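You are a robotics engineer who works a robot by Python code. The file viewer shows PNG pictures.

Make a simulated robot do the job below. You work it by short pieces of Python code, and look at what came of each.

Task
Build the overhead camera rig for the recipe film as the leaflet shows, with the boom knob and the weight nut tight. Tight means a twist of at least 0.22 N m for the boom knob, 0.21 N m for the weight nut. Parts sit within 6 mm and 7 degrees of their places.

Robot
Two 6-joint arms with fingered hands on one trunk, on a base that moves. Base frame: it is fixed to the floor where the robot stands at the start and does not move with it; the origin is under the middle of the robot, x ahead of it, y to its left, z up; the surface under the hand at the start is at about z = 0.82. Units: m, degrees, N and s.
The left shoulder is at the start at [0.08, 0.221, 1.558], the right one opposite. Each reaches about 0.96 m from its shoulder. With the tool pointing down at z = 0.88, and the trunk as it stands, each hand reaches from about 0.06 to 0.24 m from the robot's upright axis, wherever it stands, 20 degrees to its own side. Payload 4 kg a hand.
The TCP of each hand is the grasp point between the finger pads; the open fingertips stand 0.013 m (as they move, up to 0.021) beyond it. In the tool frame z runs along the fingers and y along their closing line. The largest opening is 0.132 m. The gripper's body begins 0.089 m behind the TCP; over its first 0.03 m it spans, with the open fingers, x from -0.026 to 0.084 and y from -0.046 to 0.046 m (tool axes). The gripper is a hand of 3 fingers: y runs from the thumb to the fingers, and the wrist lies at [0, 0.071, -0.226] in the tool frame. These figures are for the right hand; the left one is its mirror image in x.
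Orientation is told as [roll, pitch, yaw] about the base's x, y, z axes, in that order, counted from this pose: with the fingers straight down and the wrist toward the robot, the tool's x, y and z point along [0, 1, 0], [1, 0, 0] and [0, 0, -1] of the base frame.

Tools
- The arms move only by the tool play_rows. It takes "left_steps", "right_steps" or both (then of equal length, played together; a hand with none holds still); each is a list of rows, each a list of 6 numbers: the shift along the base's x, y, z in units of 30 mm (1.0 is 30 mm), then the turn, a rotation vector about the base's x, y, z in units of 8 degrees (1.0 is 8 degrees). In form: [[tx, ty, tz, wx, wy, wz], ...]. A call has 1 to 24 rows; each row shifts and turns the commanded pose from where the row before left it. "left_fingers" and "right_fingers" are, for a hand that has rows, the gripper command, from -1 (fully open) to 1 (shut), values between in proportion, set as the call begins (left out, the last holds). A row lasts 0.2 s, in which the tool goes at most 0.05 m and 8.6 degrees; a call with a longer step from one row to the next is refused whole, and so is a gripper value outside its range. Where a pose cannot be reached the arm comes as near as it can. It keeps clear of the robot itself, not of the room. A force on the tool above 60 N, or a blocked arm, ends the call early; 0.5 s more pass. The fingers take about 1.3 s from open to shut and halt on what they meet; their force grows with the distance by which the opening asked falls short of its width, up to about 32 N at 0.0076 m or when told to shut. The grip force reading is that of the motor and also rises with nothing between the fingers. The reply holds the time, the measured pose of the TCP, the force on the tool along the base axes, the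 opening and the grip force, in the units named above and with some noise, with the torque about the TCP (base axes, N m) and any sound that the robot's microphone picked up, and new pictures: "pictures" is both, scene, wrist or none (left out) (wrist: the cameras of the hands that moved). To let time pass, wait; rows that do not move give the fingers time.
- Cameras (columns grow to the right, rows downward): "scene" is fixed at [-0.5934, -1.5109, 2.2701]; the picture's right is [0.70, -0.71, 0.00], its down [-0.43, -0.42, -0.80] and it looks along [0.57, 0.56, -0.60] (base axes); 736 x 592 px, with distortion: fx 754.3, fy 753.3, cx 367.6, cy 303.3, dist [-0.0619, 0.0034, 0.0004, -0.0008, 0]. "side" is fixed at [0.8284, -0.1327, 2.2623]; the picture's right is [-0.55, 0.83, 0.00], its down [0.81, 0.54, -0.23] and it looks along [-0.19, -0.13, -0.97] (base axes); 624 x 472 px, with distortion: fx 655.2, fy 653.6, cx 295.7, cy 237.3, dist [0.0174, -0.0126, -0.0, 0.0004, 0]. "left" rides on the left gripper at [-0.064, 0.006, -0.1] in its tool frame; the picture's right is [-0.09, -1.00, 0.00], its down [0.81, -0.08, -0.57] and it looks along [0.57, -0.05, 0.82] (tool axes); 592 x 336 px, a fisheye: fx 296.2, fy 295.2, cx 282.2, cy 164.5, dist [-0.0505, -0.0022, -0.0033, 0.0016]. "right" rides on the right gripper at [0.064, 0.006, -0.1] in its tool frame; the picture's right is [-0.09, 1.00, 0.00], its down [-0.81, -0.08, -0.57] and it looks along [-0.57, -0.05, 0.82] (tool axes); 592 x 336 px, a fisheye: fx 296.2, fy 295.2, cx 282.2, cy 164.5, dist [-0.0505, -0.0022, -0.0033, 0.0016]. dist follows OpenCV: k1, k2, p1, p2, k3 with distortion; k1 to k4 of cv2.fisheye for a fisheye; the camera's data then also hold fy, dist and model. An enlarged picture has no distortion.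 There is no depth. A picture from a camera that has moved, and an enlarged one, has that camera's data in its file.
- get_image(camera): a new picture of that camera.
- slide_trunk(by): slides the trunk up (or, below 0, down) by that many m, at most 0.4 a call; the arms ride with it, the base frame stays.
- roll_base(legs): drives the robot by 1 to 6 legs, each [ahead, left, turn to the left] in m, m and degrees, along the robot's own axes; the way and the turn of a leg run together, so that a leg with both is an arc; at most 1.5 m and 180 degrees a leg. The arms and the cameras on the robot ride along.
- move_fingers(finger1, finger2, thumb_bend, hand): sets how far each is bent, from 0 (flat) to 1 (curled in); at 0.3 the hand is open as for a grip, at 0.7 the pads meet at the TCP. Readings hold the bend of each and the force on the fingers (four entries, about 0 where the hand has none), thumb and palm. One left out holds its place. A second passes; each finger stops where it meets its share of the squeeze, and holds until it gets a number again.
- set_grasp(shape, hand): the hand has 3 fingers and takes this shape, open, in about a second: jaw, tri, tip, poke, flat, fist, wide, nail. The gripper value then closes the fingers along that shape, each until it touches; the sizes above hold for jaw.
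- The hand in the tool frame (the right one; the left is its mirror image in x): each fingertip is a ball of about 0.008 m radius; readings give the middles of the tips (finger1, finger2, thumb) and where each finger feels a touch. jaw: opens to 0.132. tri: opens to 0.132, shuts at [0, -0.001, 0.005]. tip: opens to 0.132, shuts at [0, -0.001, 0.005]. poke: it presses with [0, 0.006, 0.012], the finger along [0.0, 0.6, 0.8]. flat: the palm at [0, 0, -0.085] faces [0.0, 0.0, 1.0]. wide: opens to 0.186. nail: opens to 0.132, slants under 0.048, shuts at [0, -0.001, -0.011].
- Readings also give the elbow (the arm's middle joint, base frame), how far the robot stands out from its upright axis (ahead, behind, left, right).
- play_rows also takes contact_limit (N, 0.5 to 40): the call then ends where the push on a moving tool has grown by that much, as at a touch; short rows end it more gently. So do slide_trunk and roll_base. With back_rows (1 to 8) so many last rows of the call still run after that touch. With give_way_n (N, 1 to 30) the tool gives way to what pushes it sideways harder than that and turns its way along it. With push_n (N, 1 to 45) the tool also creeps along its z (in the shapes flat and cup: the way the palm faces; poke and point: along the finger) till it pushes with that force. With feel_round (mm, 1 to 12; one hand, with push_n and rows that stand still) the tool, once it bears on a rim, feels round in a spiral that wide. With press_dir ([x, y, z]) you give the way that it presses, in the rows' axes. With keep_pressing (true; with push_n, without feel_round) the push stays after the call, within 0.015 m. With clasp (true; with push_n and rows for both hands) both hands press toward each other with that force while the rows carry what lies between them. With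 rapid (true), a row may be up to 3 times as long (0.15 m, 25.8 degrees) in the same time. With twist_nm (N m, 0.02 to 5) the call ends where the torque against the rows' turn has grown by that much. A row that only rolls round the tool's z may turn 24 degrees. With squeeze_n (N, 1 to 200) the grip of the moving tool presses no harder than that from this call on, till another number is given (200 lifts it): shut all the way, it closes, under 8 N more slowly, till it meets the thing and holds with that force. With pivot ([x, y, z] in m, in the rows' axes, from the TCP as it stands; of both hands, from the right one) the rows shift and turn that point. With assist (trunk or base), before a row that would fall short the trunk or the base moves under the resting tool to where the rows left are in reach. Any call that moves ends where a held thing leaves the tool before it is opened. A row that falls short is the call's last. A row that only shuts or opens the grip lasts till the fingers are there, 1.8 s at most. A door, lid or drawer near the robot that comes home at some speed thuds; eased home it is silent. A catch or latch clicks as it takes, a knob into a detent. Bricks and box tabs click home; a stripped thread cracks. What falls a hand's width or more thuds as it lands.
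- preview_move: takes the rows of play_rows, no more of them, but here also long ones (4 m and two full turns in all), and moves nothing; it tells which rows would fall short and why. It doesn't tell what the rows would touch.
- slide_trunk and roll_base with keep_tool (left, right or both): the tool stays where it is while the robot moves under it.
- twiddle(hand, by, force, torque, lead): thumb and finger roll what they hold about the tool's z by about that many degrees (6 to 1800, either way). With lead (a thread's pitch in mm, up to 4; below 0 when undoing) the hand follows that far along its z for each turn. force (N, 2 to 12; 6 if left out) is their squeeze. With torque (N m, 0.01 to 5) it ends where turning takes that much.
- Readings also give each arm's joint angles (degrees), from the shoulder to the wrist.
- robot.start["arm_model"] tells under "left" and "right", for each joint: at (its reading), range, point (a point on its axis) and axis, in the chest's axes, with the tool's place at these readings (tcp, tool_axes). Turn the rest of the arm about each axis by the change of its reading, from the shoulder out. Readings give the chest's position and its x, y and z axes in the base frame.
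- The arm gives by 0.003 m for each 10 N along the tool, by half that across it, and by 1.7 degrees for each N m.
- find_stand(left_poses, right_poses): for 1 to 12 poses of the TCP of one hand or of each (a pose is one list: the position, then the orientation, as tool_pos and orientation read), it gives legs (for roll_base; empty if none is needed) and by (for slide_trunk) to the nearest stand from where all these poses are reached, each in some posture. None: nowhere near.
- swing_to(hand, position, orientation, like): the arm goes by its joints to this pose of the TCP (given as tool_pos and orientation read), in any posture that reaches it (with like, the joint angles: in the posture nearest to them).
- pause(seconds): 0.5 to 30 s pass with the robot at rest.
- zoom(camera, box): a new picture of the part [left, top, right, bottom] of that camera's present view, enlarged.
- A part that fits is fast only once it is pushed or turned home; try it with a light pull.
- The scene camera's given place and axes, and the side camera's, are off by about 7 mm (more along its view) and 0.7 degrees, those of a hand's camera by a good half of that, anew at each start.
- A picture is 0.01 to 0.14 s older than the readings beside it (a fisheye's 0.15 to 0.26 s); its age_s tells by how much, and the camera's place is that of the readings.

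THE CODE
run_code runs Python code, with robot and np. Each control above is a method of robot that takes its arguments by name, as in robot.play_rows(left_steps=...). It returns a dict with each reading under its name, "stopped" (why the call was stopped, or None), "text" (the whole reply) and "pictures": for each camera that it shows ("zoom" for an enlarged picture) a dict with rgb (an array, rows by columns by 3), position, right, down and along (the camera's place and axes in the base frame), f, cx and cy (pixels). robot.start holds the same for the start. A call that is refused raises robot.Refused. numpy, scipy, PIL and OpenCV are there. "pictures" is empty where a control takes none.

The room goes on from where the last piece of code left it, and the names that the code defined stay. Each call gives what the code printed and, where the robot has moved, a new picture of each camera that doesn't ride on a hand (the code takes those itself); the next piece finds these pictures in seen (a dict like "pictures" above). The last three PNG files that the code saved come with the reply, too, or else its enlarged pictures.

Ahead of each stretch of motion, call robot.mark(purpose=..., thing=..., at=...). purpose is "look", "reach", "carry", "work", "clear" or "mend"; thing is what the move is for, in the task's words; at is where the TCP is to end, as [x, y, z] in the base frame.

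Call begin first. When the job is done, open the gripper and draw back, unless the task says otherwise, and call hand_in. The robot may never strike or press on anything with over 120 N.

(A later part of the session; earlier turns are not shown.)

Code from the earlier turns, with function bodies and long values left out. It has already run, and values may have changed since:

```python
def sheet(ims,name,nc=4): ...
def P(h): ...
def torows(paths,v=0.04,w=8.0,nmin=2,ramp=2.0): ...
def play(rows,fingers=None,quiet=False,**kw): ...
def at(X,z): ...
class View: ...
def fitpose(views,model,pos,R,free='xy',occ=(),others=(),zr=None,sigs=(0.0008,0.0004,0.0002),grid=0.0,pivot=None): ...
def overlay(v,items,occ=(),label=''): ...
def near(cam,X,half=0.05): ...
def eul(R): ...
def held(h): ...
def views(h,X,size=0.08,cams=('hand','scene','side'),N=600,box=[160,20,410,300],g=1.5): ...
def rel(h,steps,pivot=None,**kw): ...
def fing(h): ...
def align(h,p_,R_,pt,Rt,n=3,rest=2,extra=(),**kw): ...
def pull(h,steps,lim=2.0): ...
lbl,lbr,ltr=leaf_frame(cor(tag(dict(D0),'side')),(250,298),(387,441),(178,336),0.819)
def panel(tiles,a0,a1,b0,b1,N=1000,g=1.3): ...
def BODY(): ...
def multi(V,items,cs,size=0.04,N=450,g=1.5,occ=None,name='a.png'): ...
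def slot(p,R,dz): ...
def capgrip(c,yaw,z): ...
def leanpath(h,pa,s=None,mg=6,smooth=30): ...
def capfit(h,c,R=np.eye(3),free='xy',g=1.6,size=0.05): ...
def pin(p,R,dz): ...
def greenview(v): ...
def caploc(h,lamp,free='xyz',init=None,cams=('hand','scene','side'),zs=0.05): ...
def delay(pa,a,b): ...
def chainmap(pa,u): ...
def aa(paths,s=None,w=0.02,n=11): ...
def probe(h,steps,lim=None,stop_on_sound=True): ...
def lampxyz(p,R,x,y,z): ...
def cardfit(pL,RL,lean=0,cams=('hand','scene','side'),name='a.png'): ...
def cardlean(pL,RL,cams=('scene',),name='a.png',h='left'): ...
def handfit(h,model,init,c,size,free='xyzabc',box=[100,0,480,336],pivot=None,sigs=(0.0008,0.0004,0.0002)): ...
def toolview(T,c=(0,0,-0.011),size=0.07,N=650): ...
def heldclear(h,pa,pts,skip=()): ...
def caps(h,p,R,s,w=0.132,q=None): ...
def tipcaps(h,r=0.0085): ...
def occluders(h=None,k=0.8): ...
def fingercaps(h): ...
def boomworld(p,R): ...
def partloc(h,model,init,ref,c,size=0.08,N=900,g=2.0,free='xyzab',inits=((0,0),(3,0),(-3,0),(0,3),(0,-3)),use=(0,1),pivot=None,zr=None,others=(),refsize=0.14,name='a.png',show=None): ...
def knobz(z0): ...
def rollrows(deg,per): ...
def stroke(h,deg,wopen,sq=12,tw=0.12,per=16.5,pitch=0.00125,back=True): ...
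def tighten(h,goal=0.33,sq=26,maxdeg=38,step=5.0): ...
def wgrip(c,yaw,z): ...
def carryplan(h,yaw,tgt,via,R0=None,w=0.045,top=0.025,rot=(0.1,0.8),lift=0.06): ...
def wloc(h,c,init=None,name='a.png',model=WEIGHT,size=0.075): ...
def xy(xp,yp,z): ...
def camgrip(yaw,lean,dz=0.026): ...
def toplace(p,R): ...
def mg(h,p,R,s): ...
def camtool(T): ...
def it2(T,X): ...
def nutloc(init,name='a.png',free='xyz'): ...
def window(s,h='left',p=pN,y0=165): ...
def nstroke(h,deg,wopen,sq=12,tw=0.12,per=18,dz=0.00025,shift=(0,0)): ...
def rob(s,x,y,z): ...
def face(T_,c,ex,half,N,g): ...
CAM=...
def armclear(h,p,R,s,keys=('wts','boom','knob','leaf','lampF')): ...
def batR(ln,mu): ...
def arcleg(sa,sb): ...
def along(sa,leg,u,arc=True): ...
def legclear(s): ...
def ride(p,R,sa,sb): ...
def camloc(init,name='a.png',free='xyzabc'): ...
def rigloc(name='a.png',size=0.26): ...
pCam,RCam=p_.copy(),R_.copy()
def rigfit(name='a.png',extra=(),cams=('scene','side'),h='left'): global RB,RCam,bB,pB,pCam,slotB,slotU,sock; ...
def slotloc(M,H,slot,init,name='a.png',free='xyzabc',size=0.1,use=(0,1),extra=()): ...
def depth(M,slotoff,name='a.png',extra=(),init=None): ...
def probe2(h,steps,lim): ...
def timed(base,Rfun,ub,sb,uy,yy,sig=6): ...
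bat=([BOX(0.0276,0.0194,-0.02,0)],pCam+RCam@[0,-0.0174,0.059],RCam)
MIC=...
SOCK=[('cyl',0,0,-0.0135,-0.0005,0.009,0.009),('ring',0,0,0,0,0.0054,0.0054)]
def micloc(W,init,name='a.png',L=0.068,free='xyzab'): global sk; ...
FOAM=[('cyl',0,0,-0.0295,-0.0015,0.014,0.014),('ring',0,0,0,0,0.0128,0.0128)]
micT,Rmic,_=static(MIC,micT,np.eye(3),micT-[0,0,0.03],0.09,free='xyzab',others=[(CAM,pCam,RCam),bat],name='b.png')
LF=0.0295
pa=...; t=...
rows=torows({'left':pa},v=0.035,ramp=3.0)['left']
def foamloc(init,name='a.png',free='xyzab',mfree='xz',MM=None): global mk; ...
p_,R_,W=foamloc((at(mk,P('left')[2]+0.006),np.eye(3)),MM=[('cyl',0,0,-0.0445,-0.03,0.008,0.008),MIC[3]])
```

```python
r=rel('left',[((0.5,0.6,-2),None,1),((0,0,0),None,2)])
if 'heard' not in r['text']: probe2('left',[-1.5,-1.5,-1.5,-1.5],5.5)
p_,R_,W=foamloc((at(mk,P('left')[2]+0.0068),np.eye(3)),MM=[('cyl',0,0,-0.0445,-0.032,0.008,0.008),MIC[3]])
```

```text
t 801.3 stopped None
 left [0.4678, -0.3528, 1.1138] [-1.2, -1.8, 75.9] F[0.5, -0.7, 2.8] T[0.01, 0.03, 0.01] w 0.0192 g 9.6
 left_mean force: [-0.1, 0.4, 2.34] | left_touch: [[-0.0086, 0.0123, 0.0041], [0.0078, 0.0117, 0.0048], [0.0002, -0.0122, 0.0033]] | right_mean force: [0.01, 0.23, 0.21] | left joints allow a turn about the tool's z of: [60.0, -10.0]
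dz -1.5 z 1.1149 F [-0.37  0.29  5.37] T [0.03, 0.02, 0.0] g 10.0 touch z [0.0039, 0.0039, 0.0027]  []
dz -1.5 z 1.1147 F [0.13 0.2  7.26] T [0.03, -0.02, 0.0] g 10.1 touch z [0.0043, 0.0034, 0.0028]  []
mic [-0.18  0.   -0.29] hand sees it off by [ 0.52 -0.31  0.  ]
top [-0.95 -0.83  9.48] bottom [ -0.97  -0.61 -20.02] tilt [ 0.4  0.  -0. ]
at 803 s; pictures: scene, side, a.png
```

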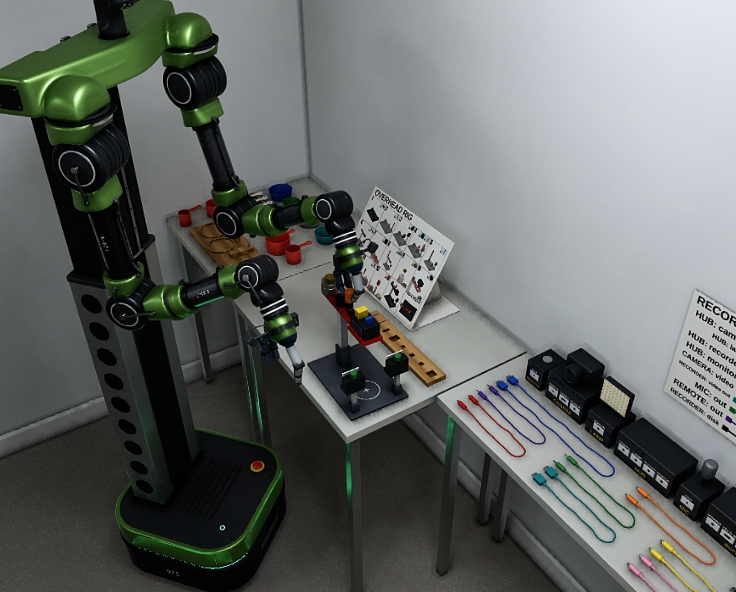

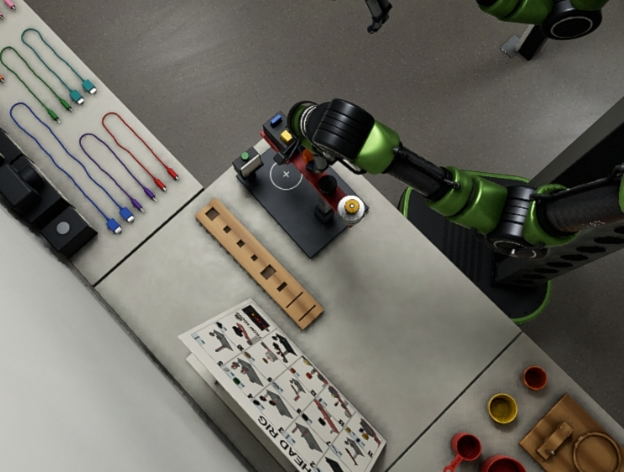

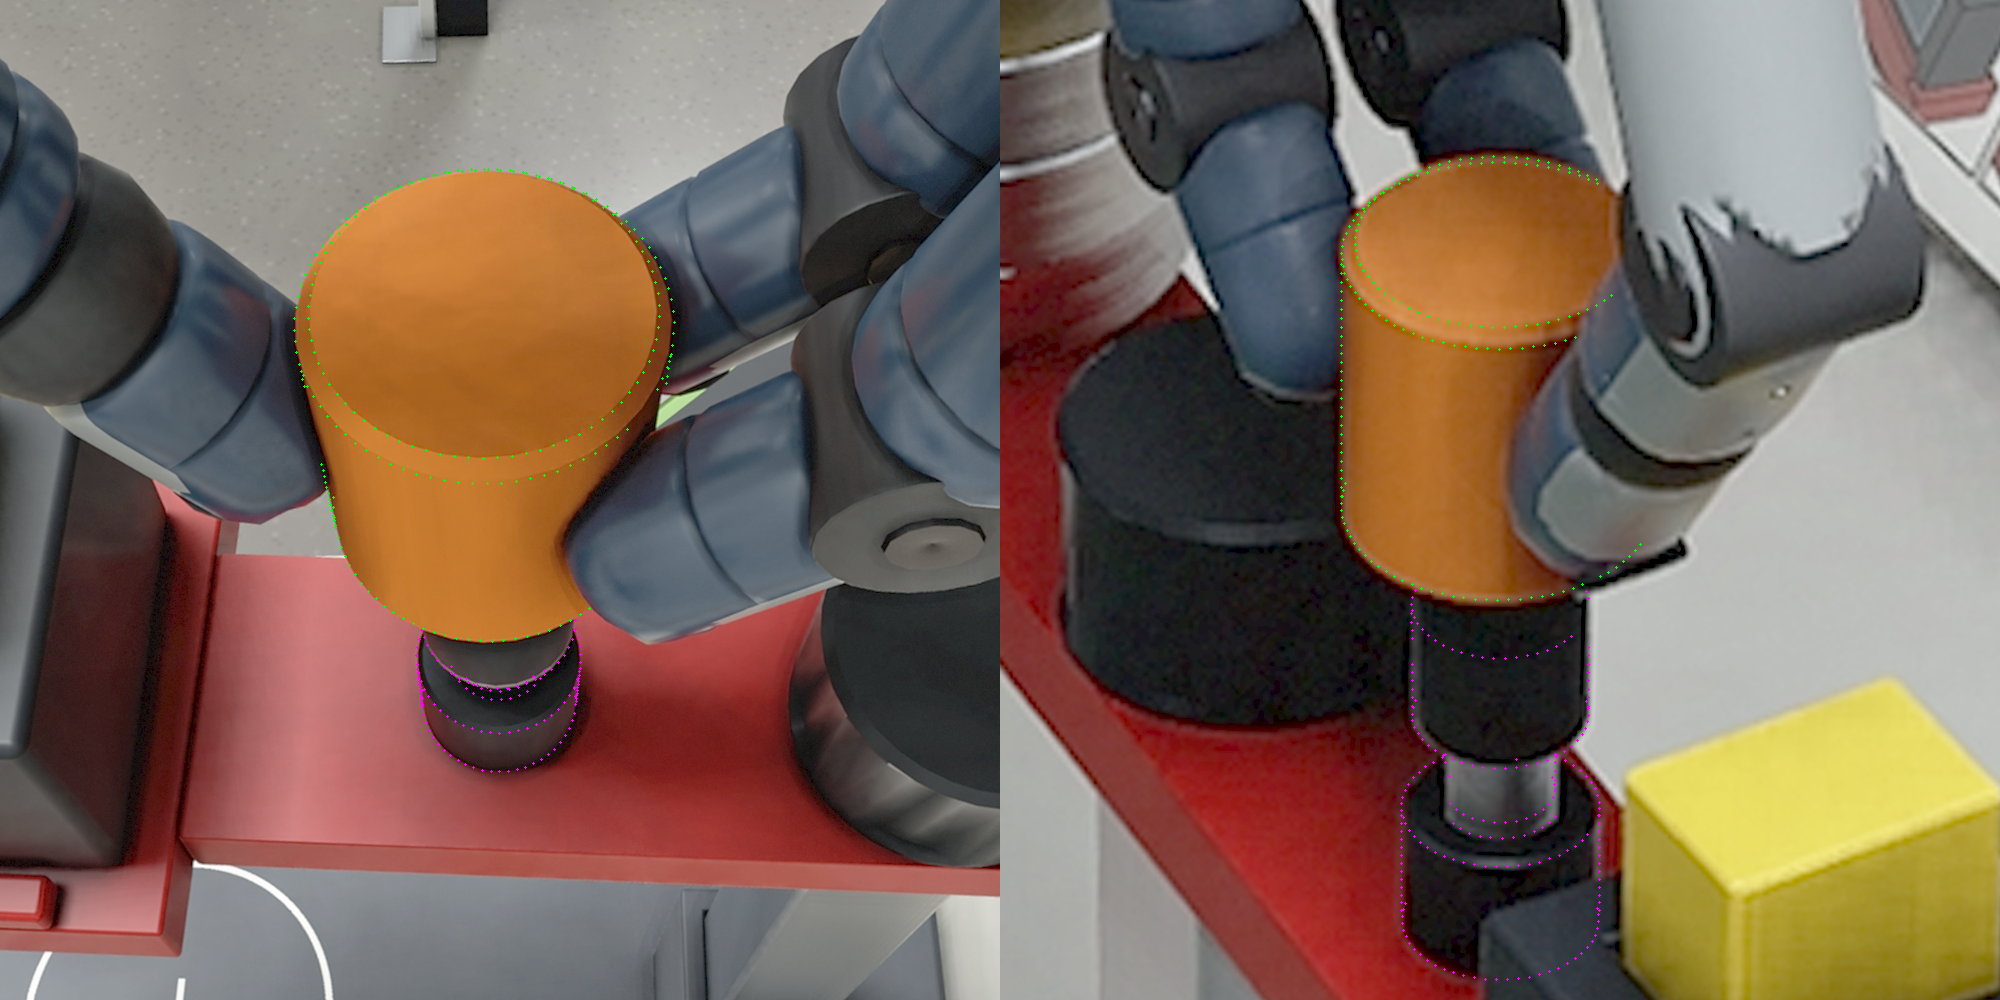

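```python
r=rel('left',[((0,0,-1.5),None,1),((0,0,0),None,3)],squeeze_n=16)
if 'heard' not in r['text']: probe2('left',[-1.5,-1.5],11.0)
p_,R_,W=foamloc((p_,np.eye(3)),MM=[('cyl',0,0,-0.0445,-0.032,0.008,0.008),MIC[3]])
```

```text
t 803.6 stopped None
 left [0.4654, -0.3537, 1.113] [-1.2, -1.7, 75.9] F[0.8, 0.8, 10.8] T[0.07, -0.03, 0.01] w 0.0200 g 15.7
 left_mean force: [-0.14, -0.08, 10.34] | left_touch: [[-0.008, 0.0115, 0.0042], [0.0083, 0.0123, 0.004], [-0.0005, -0.0126, 0.0028]] | right_mean force: [0.0, 0.08, -0.12] | left joints allow a turn about the tool's z of: [60.0, -10.0]
dz -1.5 z 1.1127 F [-0.69 -0.17 13.01] T [0.05, -0.02, 0.0] g 15.7 touch z [0.004, 0.0035, 0.003]  []
mic [0.18 0.   0.56] hand sees it off by [ 1.28 -0.08  0.  ]
top [-1.17 -0.83  9.11] bottom [ -1.11  -0.68 -20.39] tilt [ 0.3 -0.1 -0. ]
at 804 s; pictures: scene, side, a.png
```

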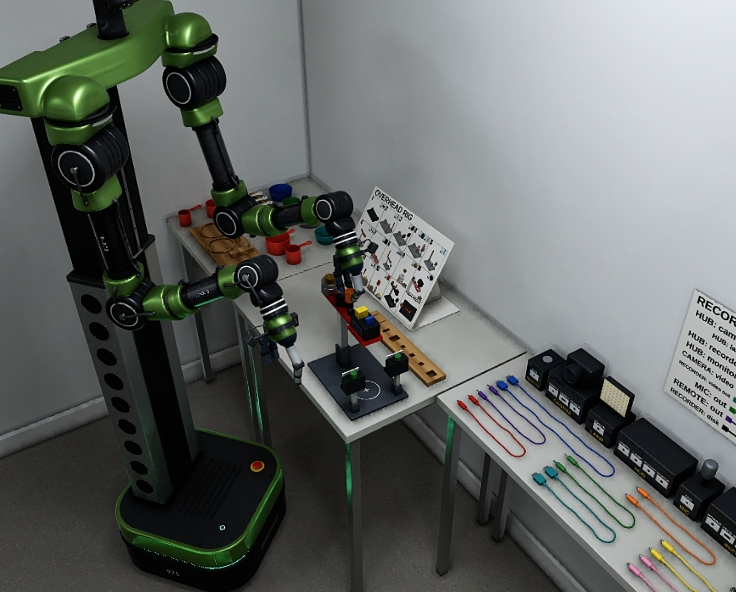

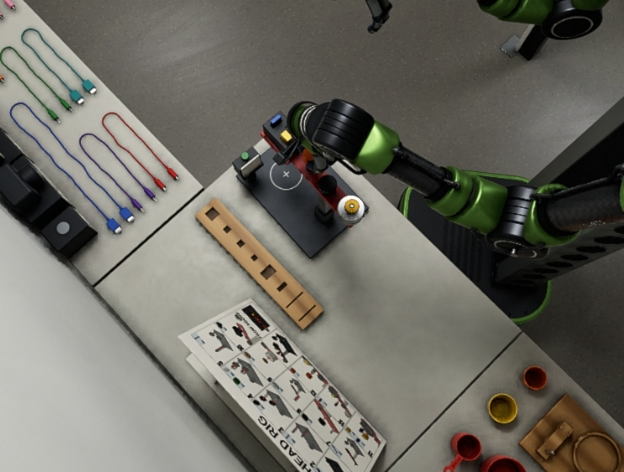

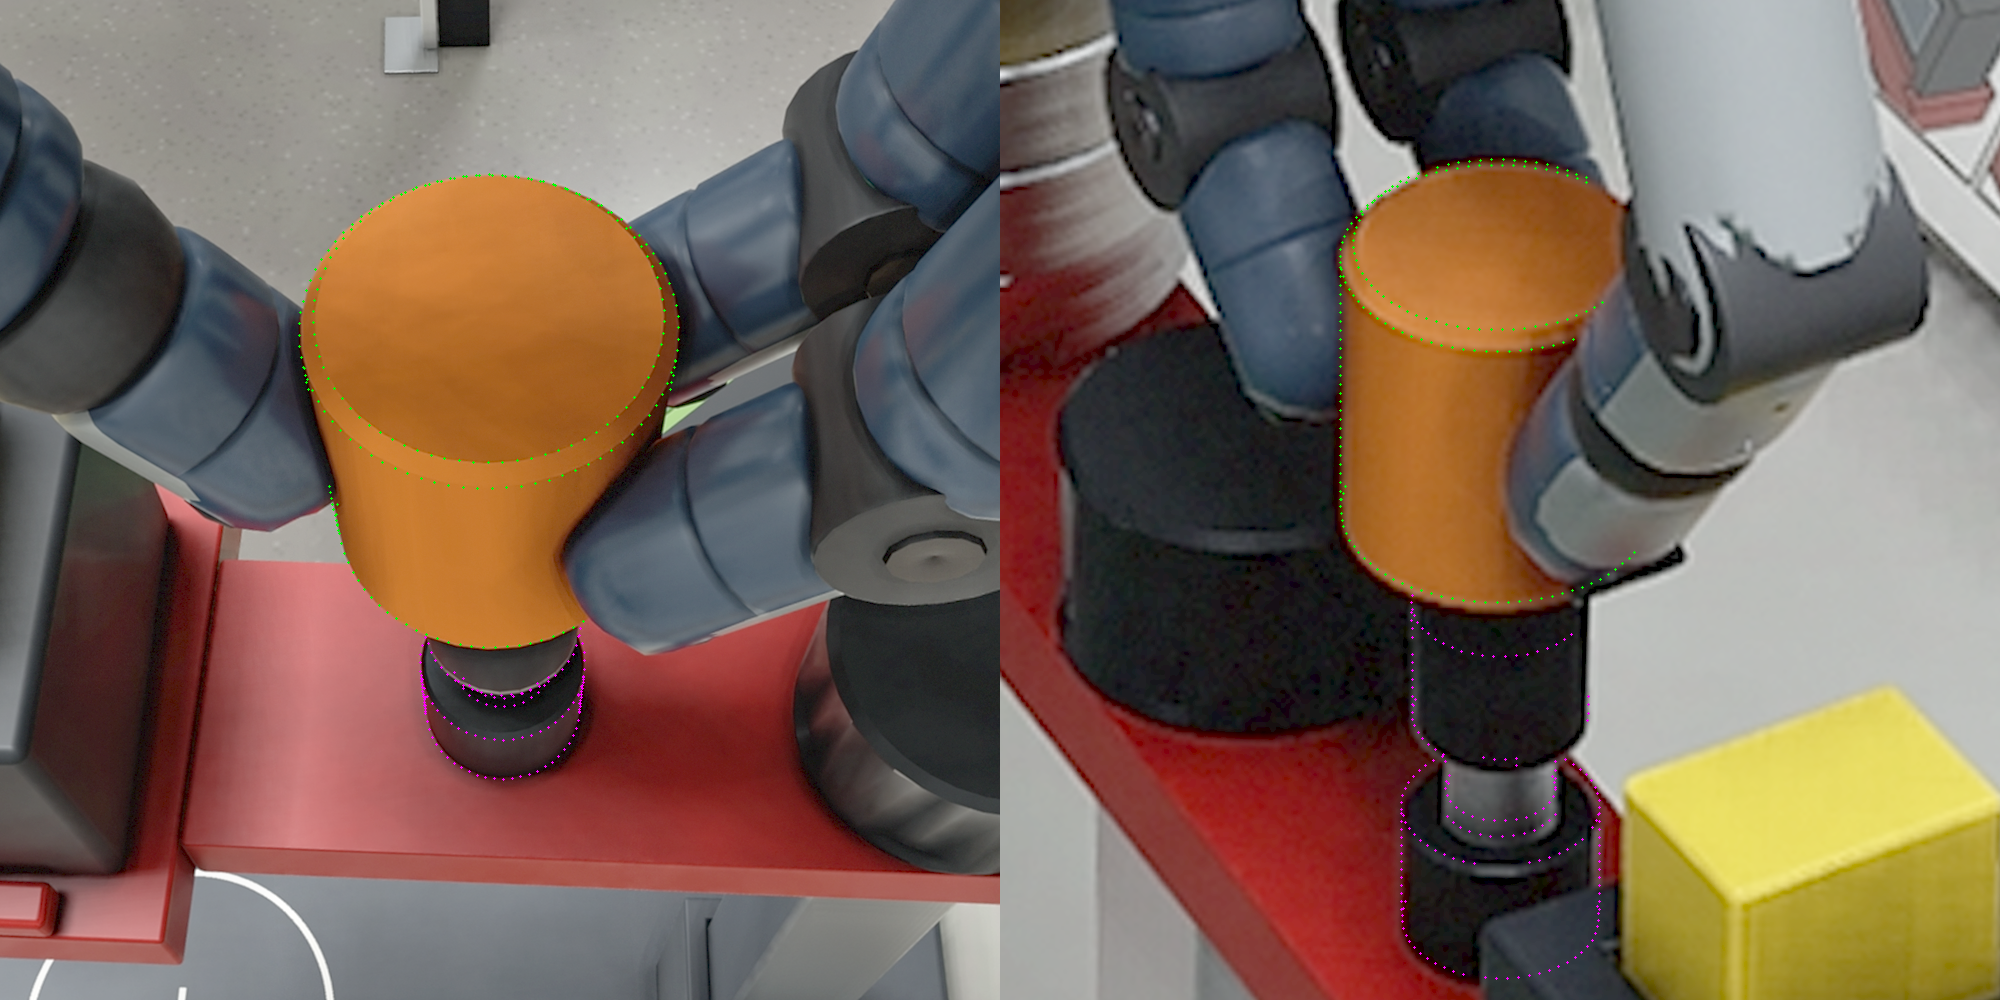

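```python
from PIL import Image
c13=lbl+0.5*(lbr-lbl)+0.15*(ltr-lbr)
T=near('side',c13,0.2)
im=panel(T,0,1,0,0.5,N=800); print(im.shape)
Image.fromarray(np.asarray(im).astype(np.uint8)).save('a.png')
```

```text
(800, 2212, 3)
at 804 s; pictures: none, as the robot has not moved
```

```python
im=panel(T,0,1,0,0.55,N=760); print(im.shape)
Image.fromarray(np.asarray(im).astype(np.uint8)).save('a.png')
```

```text
(760, 1910, 3)
at 804 s; pictures: a.png
```

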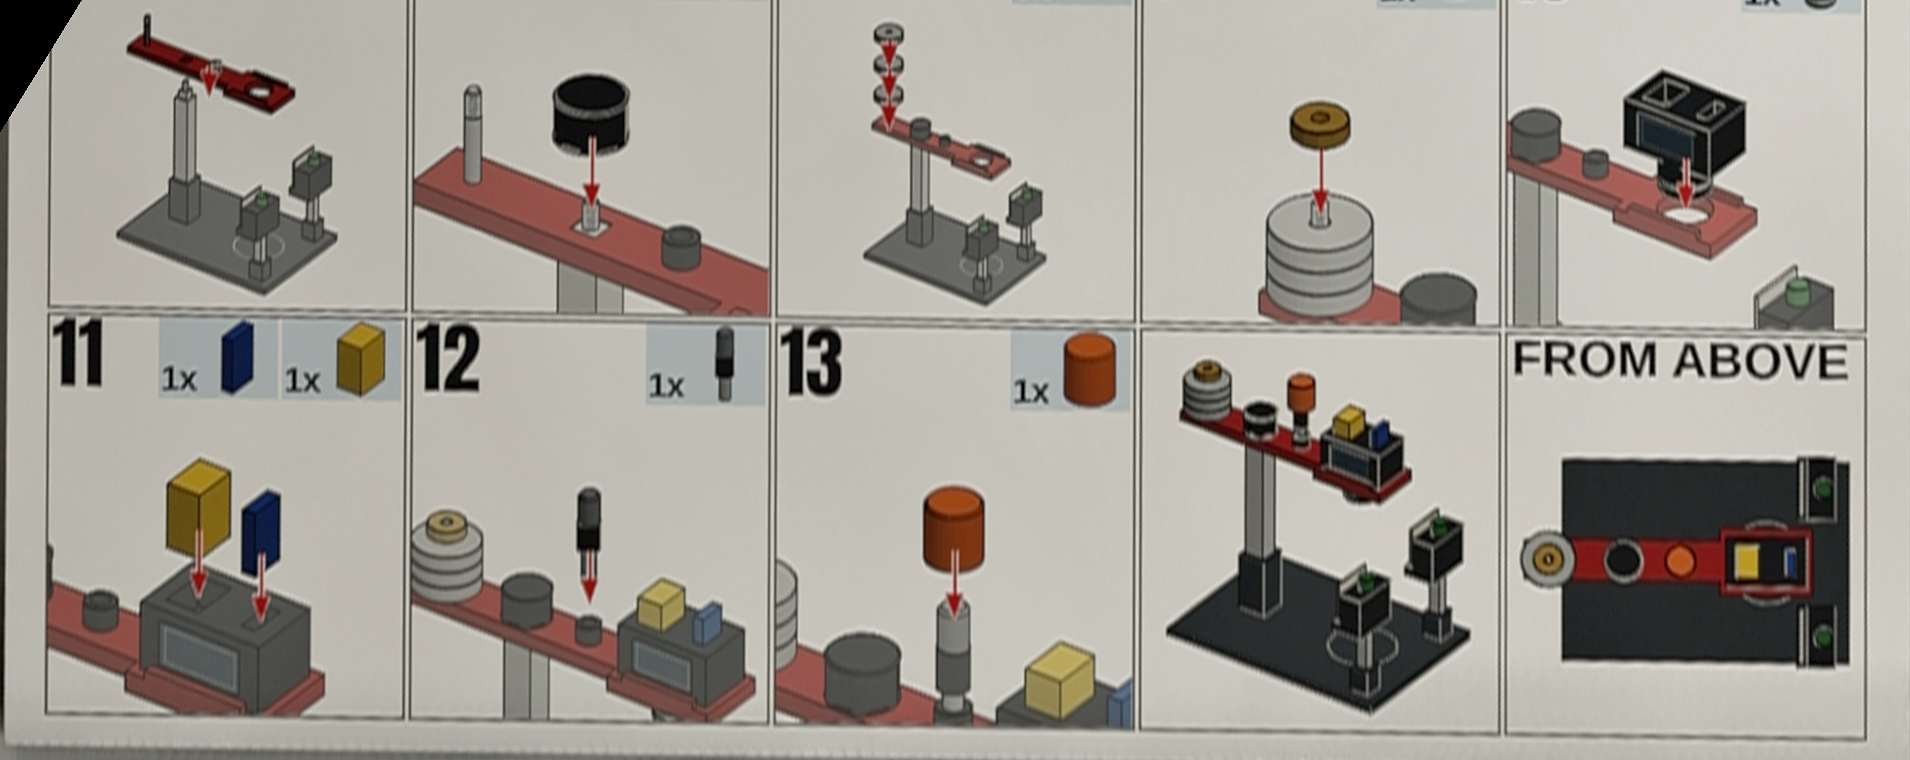

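```python
a0,a1,b0,b1=1165/1910,1425/1910,0.55*(1-520/760),0.55*(1-350/760)
cc=lbl+(a0+a1)/2*(lbr-lbl)+(b0+b1)/2*(ltr-lbr)
ims=[]
for k in range(6):
    T=near('side',cc,0.035); ims.append(panel(T,a0,a1,b0,b1,N=1100).astype(float))
im=np.mean(ims,0); print(im.shape)
Image.fromarray(im.astype(np.uint8)).save('a.png')
```

```text
(1100, 1682, 3)
at 804 s; pictures: a.png
```

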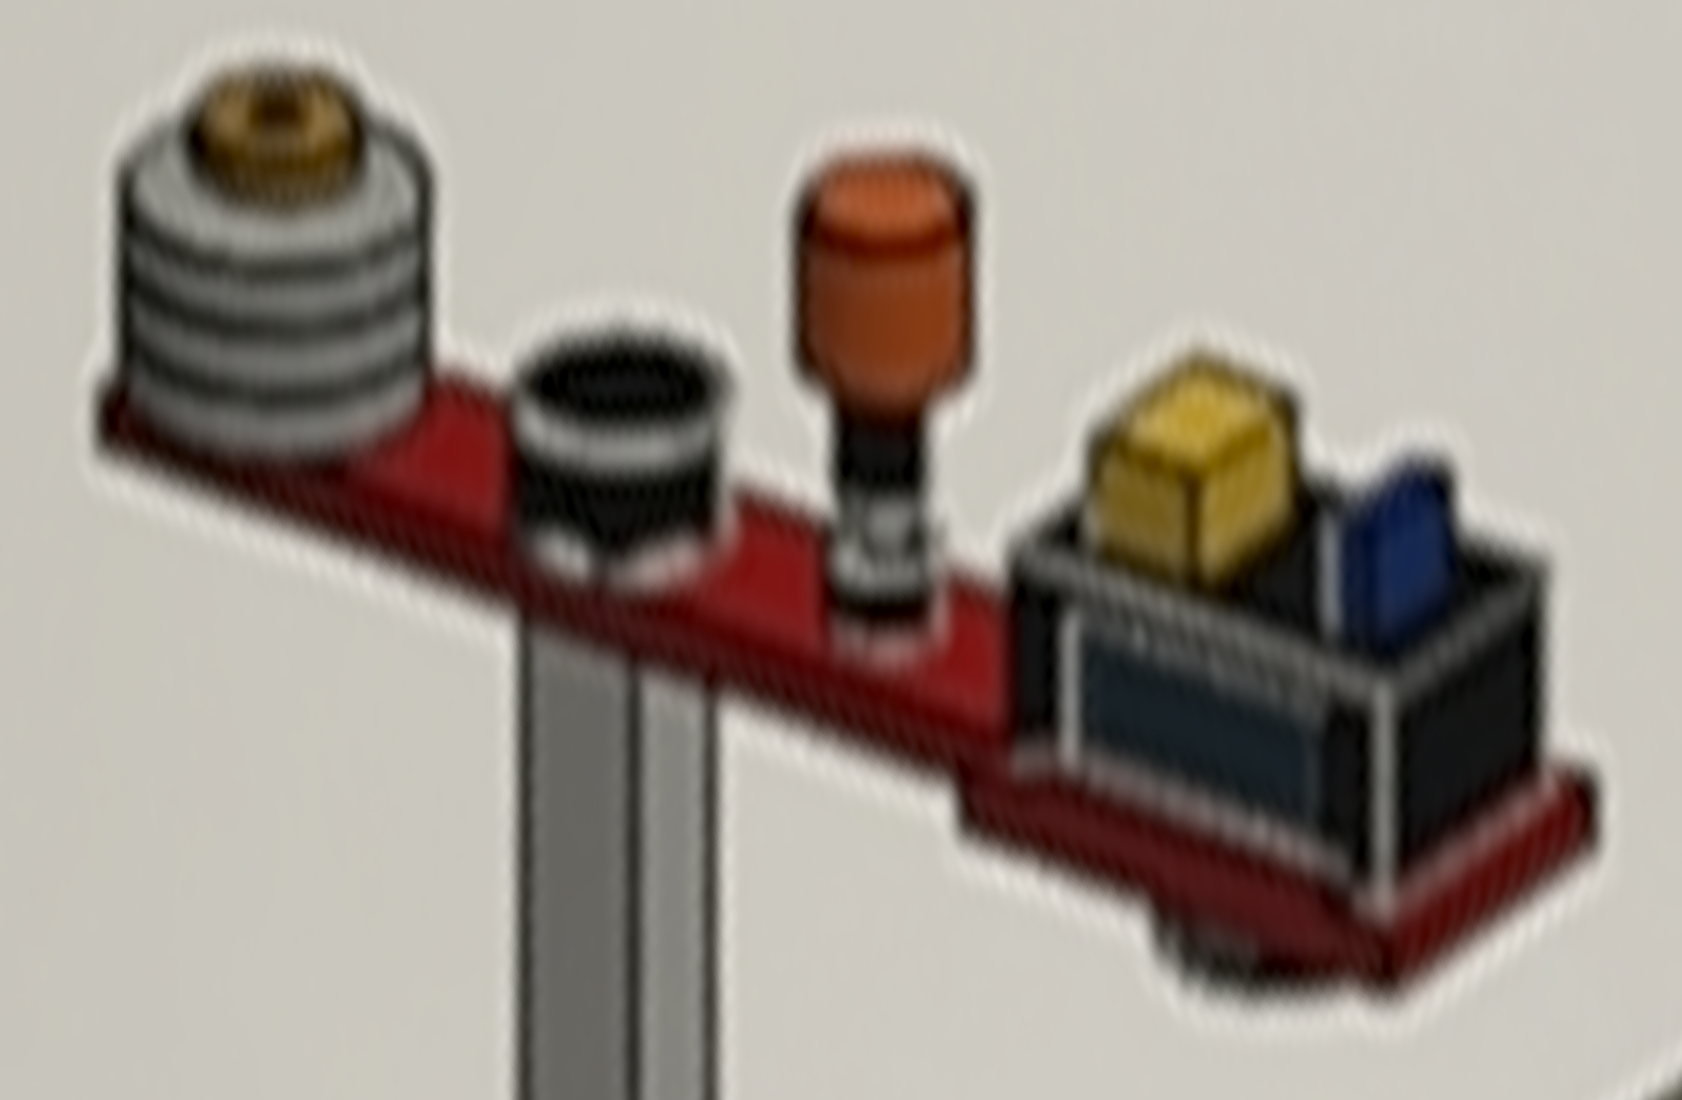

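```python
pull('left',[7.5,1.5,1.2,1.0],1.2)
p2,R2,W=foamloc((p_,np.eye(3)),MM=[('cyl',0,0,-0.0445,-0.032,0.008,0.008),MIC[3]])
```

```text
dz 7.5 z 1.1142 F [ 0.01 -0.38  1.41] g 11.1 
dz 1.5 z 1.1162 F [-0.17 -0.23  0.3 ] g 10.8 
dz 1.2 z 1.1167 F [ 0.22  0.33 -0.27] g 11.1 
dz 1.0 z 1.1171 F [ 0.17  0.41 -0.25] g 10.8 
mic [-0.56  0.   -0.  ] hand sees it off by [0.39 0.36 0.  ]
top [-0.83 -0.31 13.18] bottom [ -0.26  -0.85 -16.31] tilt [-1.  -1.1  0. ]
at 808 s; pictures: scene, side, a.png
```

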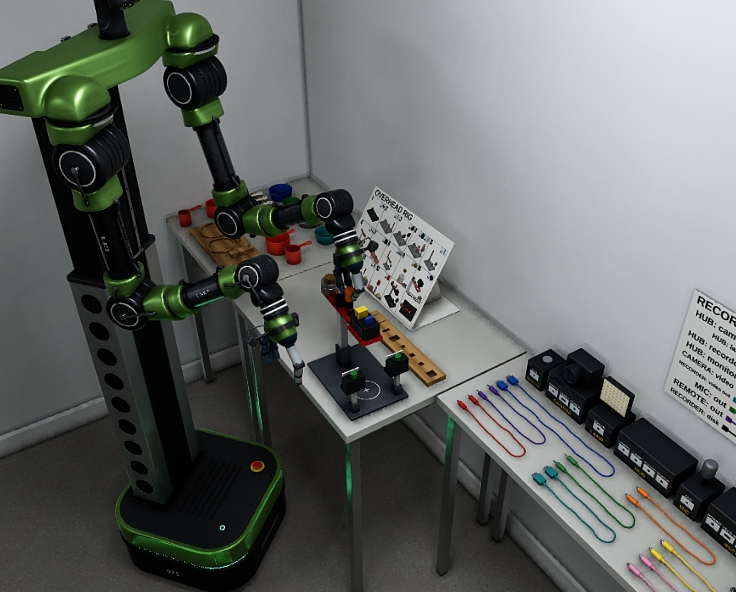

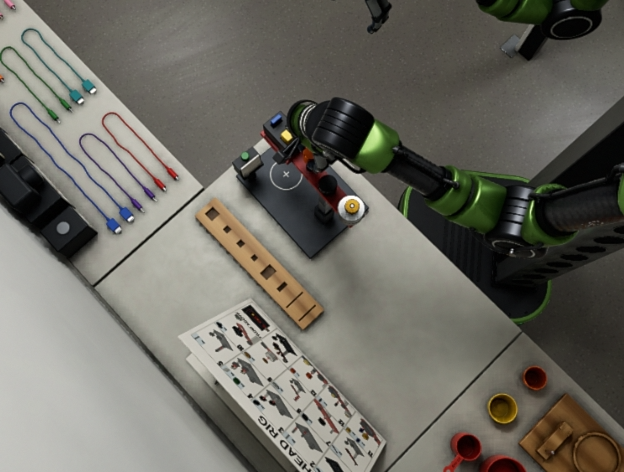

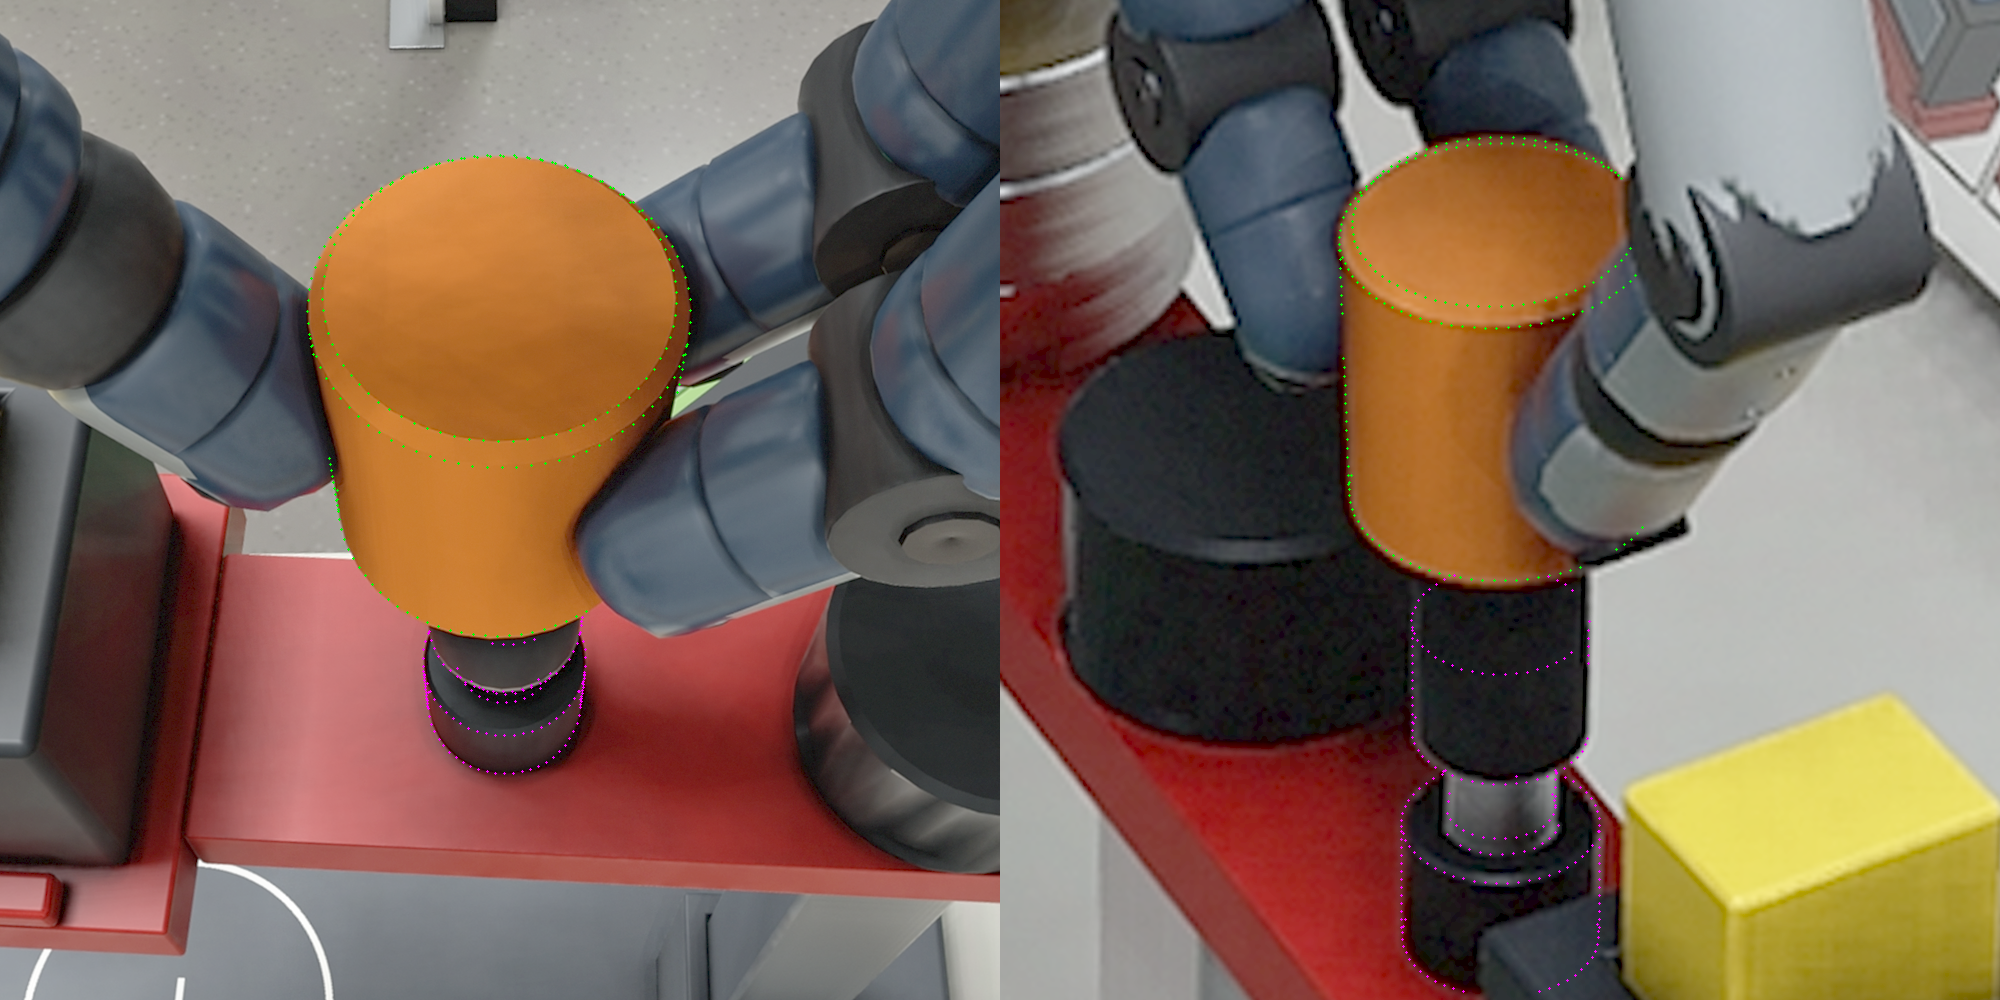

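```python
robot.mark(purpose='mend',thing='orange foam, lifted clear to press it home again',at=(P('left')+[0,0,0.020]).tolist())
r=rel('left',[((0.3,0.6,20),None,3),((0,0,0),None,3)],squeeze_n=12)
p_,R_,W=foamloc((p2+[0,0,0.020],R2),MM=[MIC[2],MIC[3],('cyl',0,0,-0.022,-0.014,0.0075,0.0075)])
oc=tipcaps('left',0.011)
v=View(W[2].T,mk,0.08,1000,2.2); sheet([overlay(v,[(FOAM,p_,R_),(MIC,mk,np.eye(3))],oc)],'b.png',1)
```

```text
t 808.8 stopped None
 left [0.4673, -0.3525, 1.1366] [-1.0, -1.8, 75.9] F[-0.3, 0.1, 0.3] T[0.0, 0.0, 0.01] w 0.0194 g 8.0
 left_mean force: [0.07, -0.12, 0.25] | left_touch: [[-0.0075, 0.0114, 0.0042], [0.0079, 0.0119, 0.0045], [-0.0004, -0.0114, 0.0034]] | right_mean force: [-0.18, -0.02, -0.17] | left joints allow a turn about the tool's z of: [60.0, -10.0]
mic [-0.47  0.   -0.35] hand sees it off by [0.74 0.39 0.  ]
top [ 0.04  0.54 33.3 ] bottom [0.86 0.32 3.81] tilt [-0.4 -1.6  0. ]
at 809 s; pictures: scene, side, a.png, b.png
```

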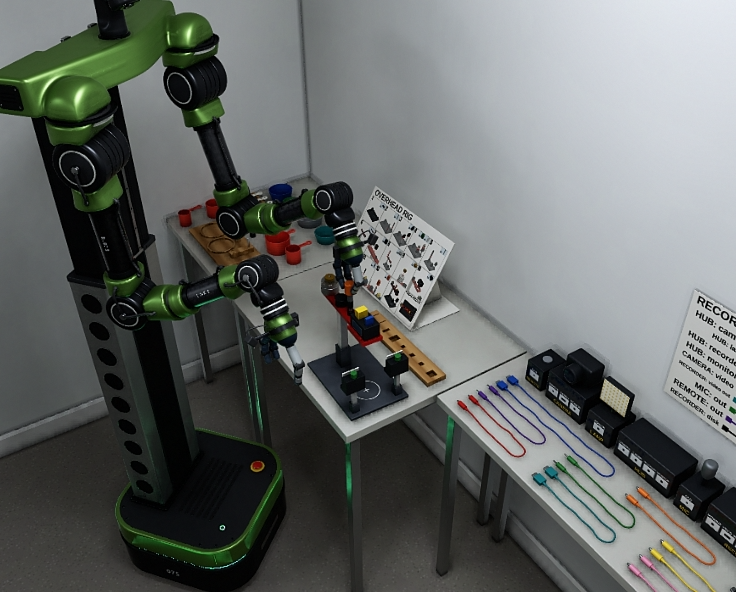

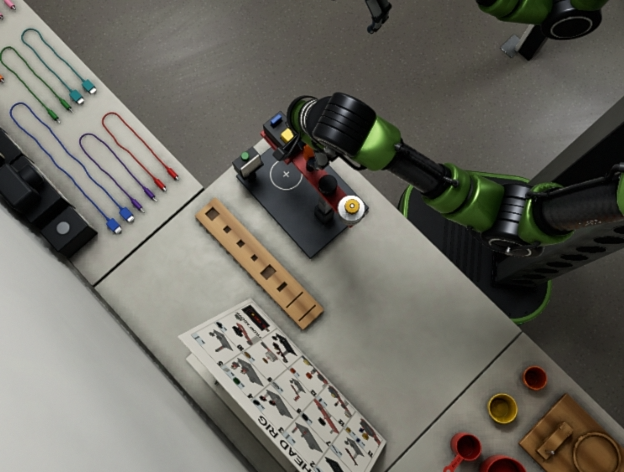

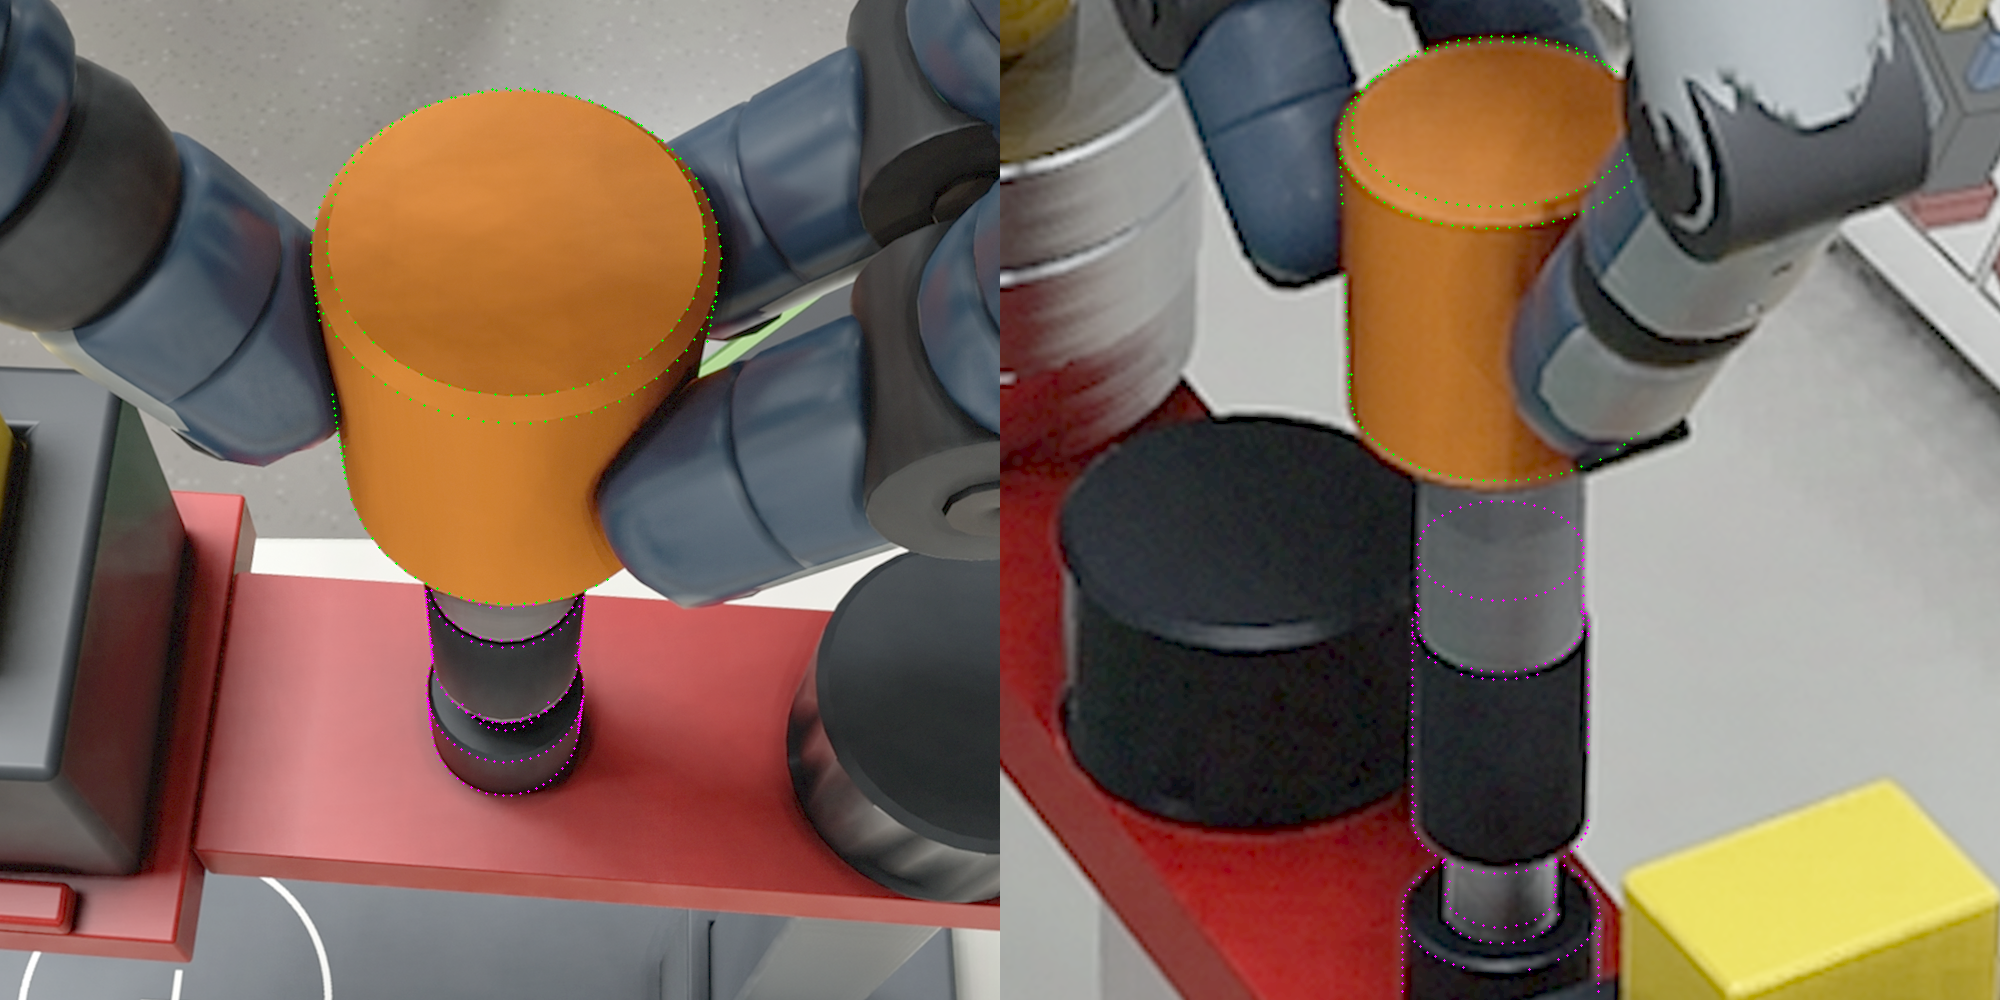

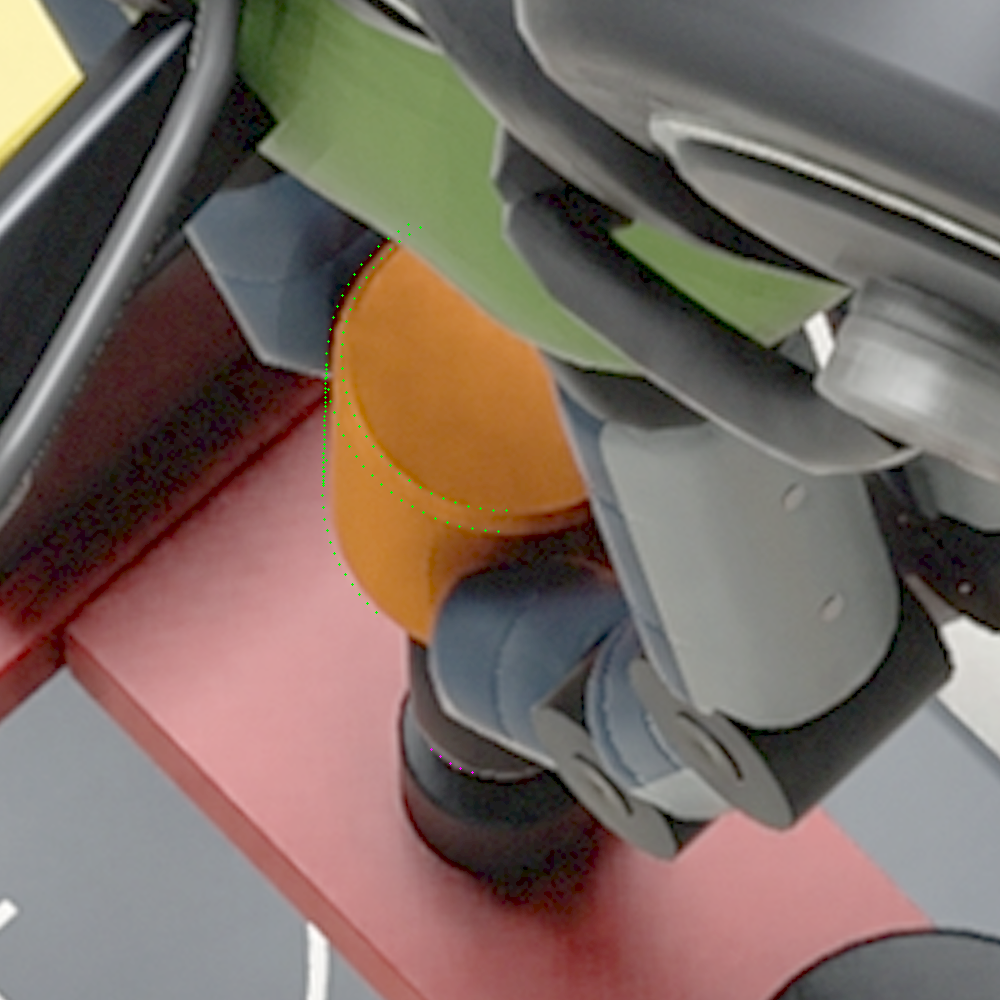

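```python
robot.mark(purpose='work',thing='push the foam onto the microphone',at=(P('left')-[0,0,0.0235]).tolist())
r=rel('left',[((-0.5,-0.1,-2),(0.3,1.1,0),1),((0.4,0.6,-20),None,4),((0,0,-6),None,2),((0,0,0),None,2)],pivot=p_+R_@np.array([0,0,-LF]),squeeze_n=16,contact_limit=7)
p3,R3,W=foamloc((at(mk,1.1205),np.eye(3)),MM=[('cyl',0,0,-0.0445,-0.032,0.008,0.008),MIC[3]])
```

```text
t 811.5 stopped stopped in row 9 (left hand): the force on the tool changed by as much as was asked; the commanded pose now lies on the row's line, as far along as the tool got
 left [0.4687, -0.3538, 1.1134] [0.1, -1.9, 75.9] F[0.8, 1.8, 3.2] T[-0.01, -0.01, -0.01] w 0.0196 g 16.2
 left_mean force: [0.09, 0.69, 5.74] | left_touch: [[-0.0079, 0.0114, 0.0039], [0.0077, 0.0126, 0.004], [0.0002, -0.0118, 0.0034]] | right_mean force: [0.04, 0.12, 0.08] | left joints allow a turn about the tool's z of: [60.0, -10.0] | stopped in row 9 (left hand): the force on the tool changed by as much as was asked; the commanded pose now lies on the row's line, as far along as the tool got
mic [-0.44  0.    0.81] hand sees it off by [ 0.26 -0.47  0.  ]
top [0.08 0.13 9.53] bottom [  0.3    0.27 -19.96] tilt [ 0.3 -0.4 -0. ]
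at 811 s; pictures: scene, side, a.png
```

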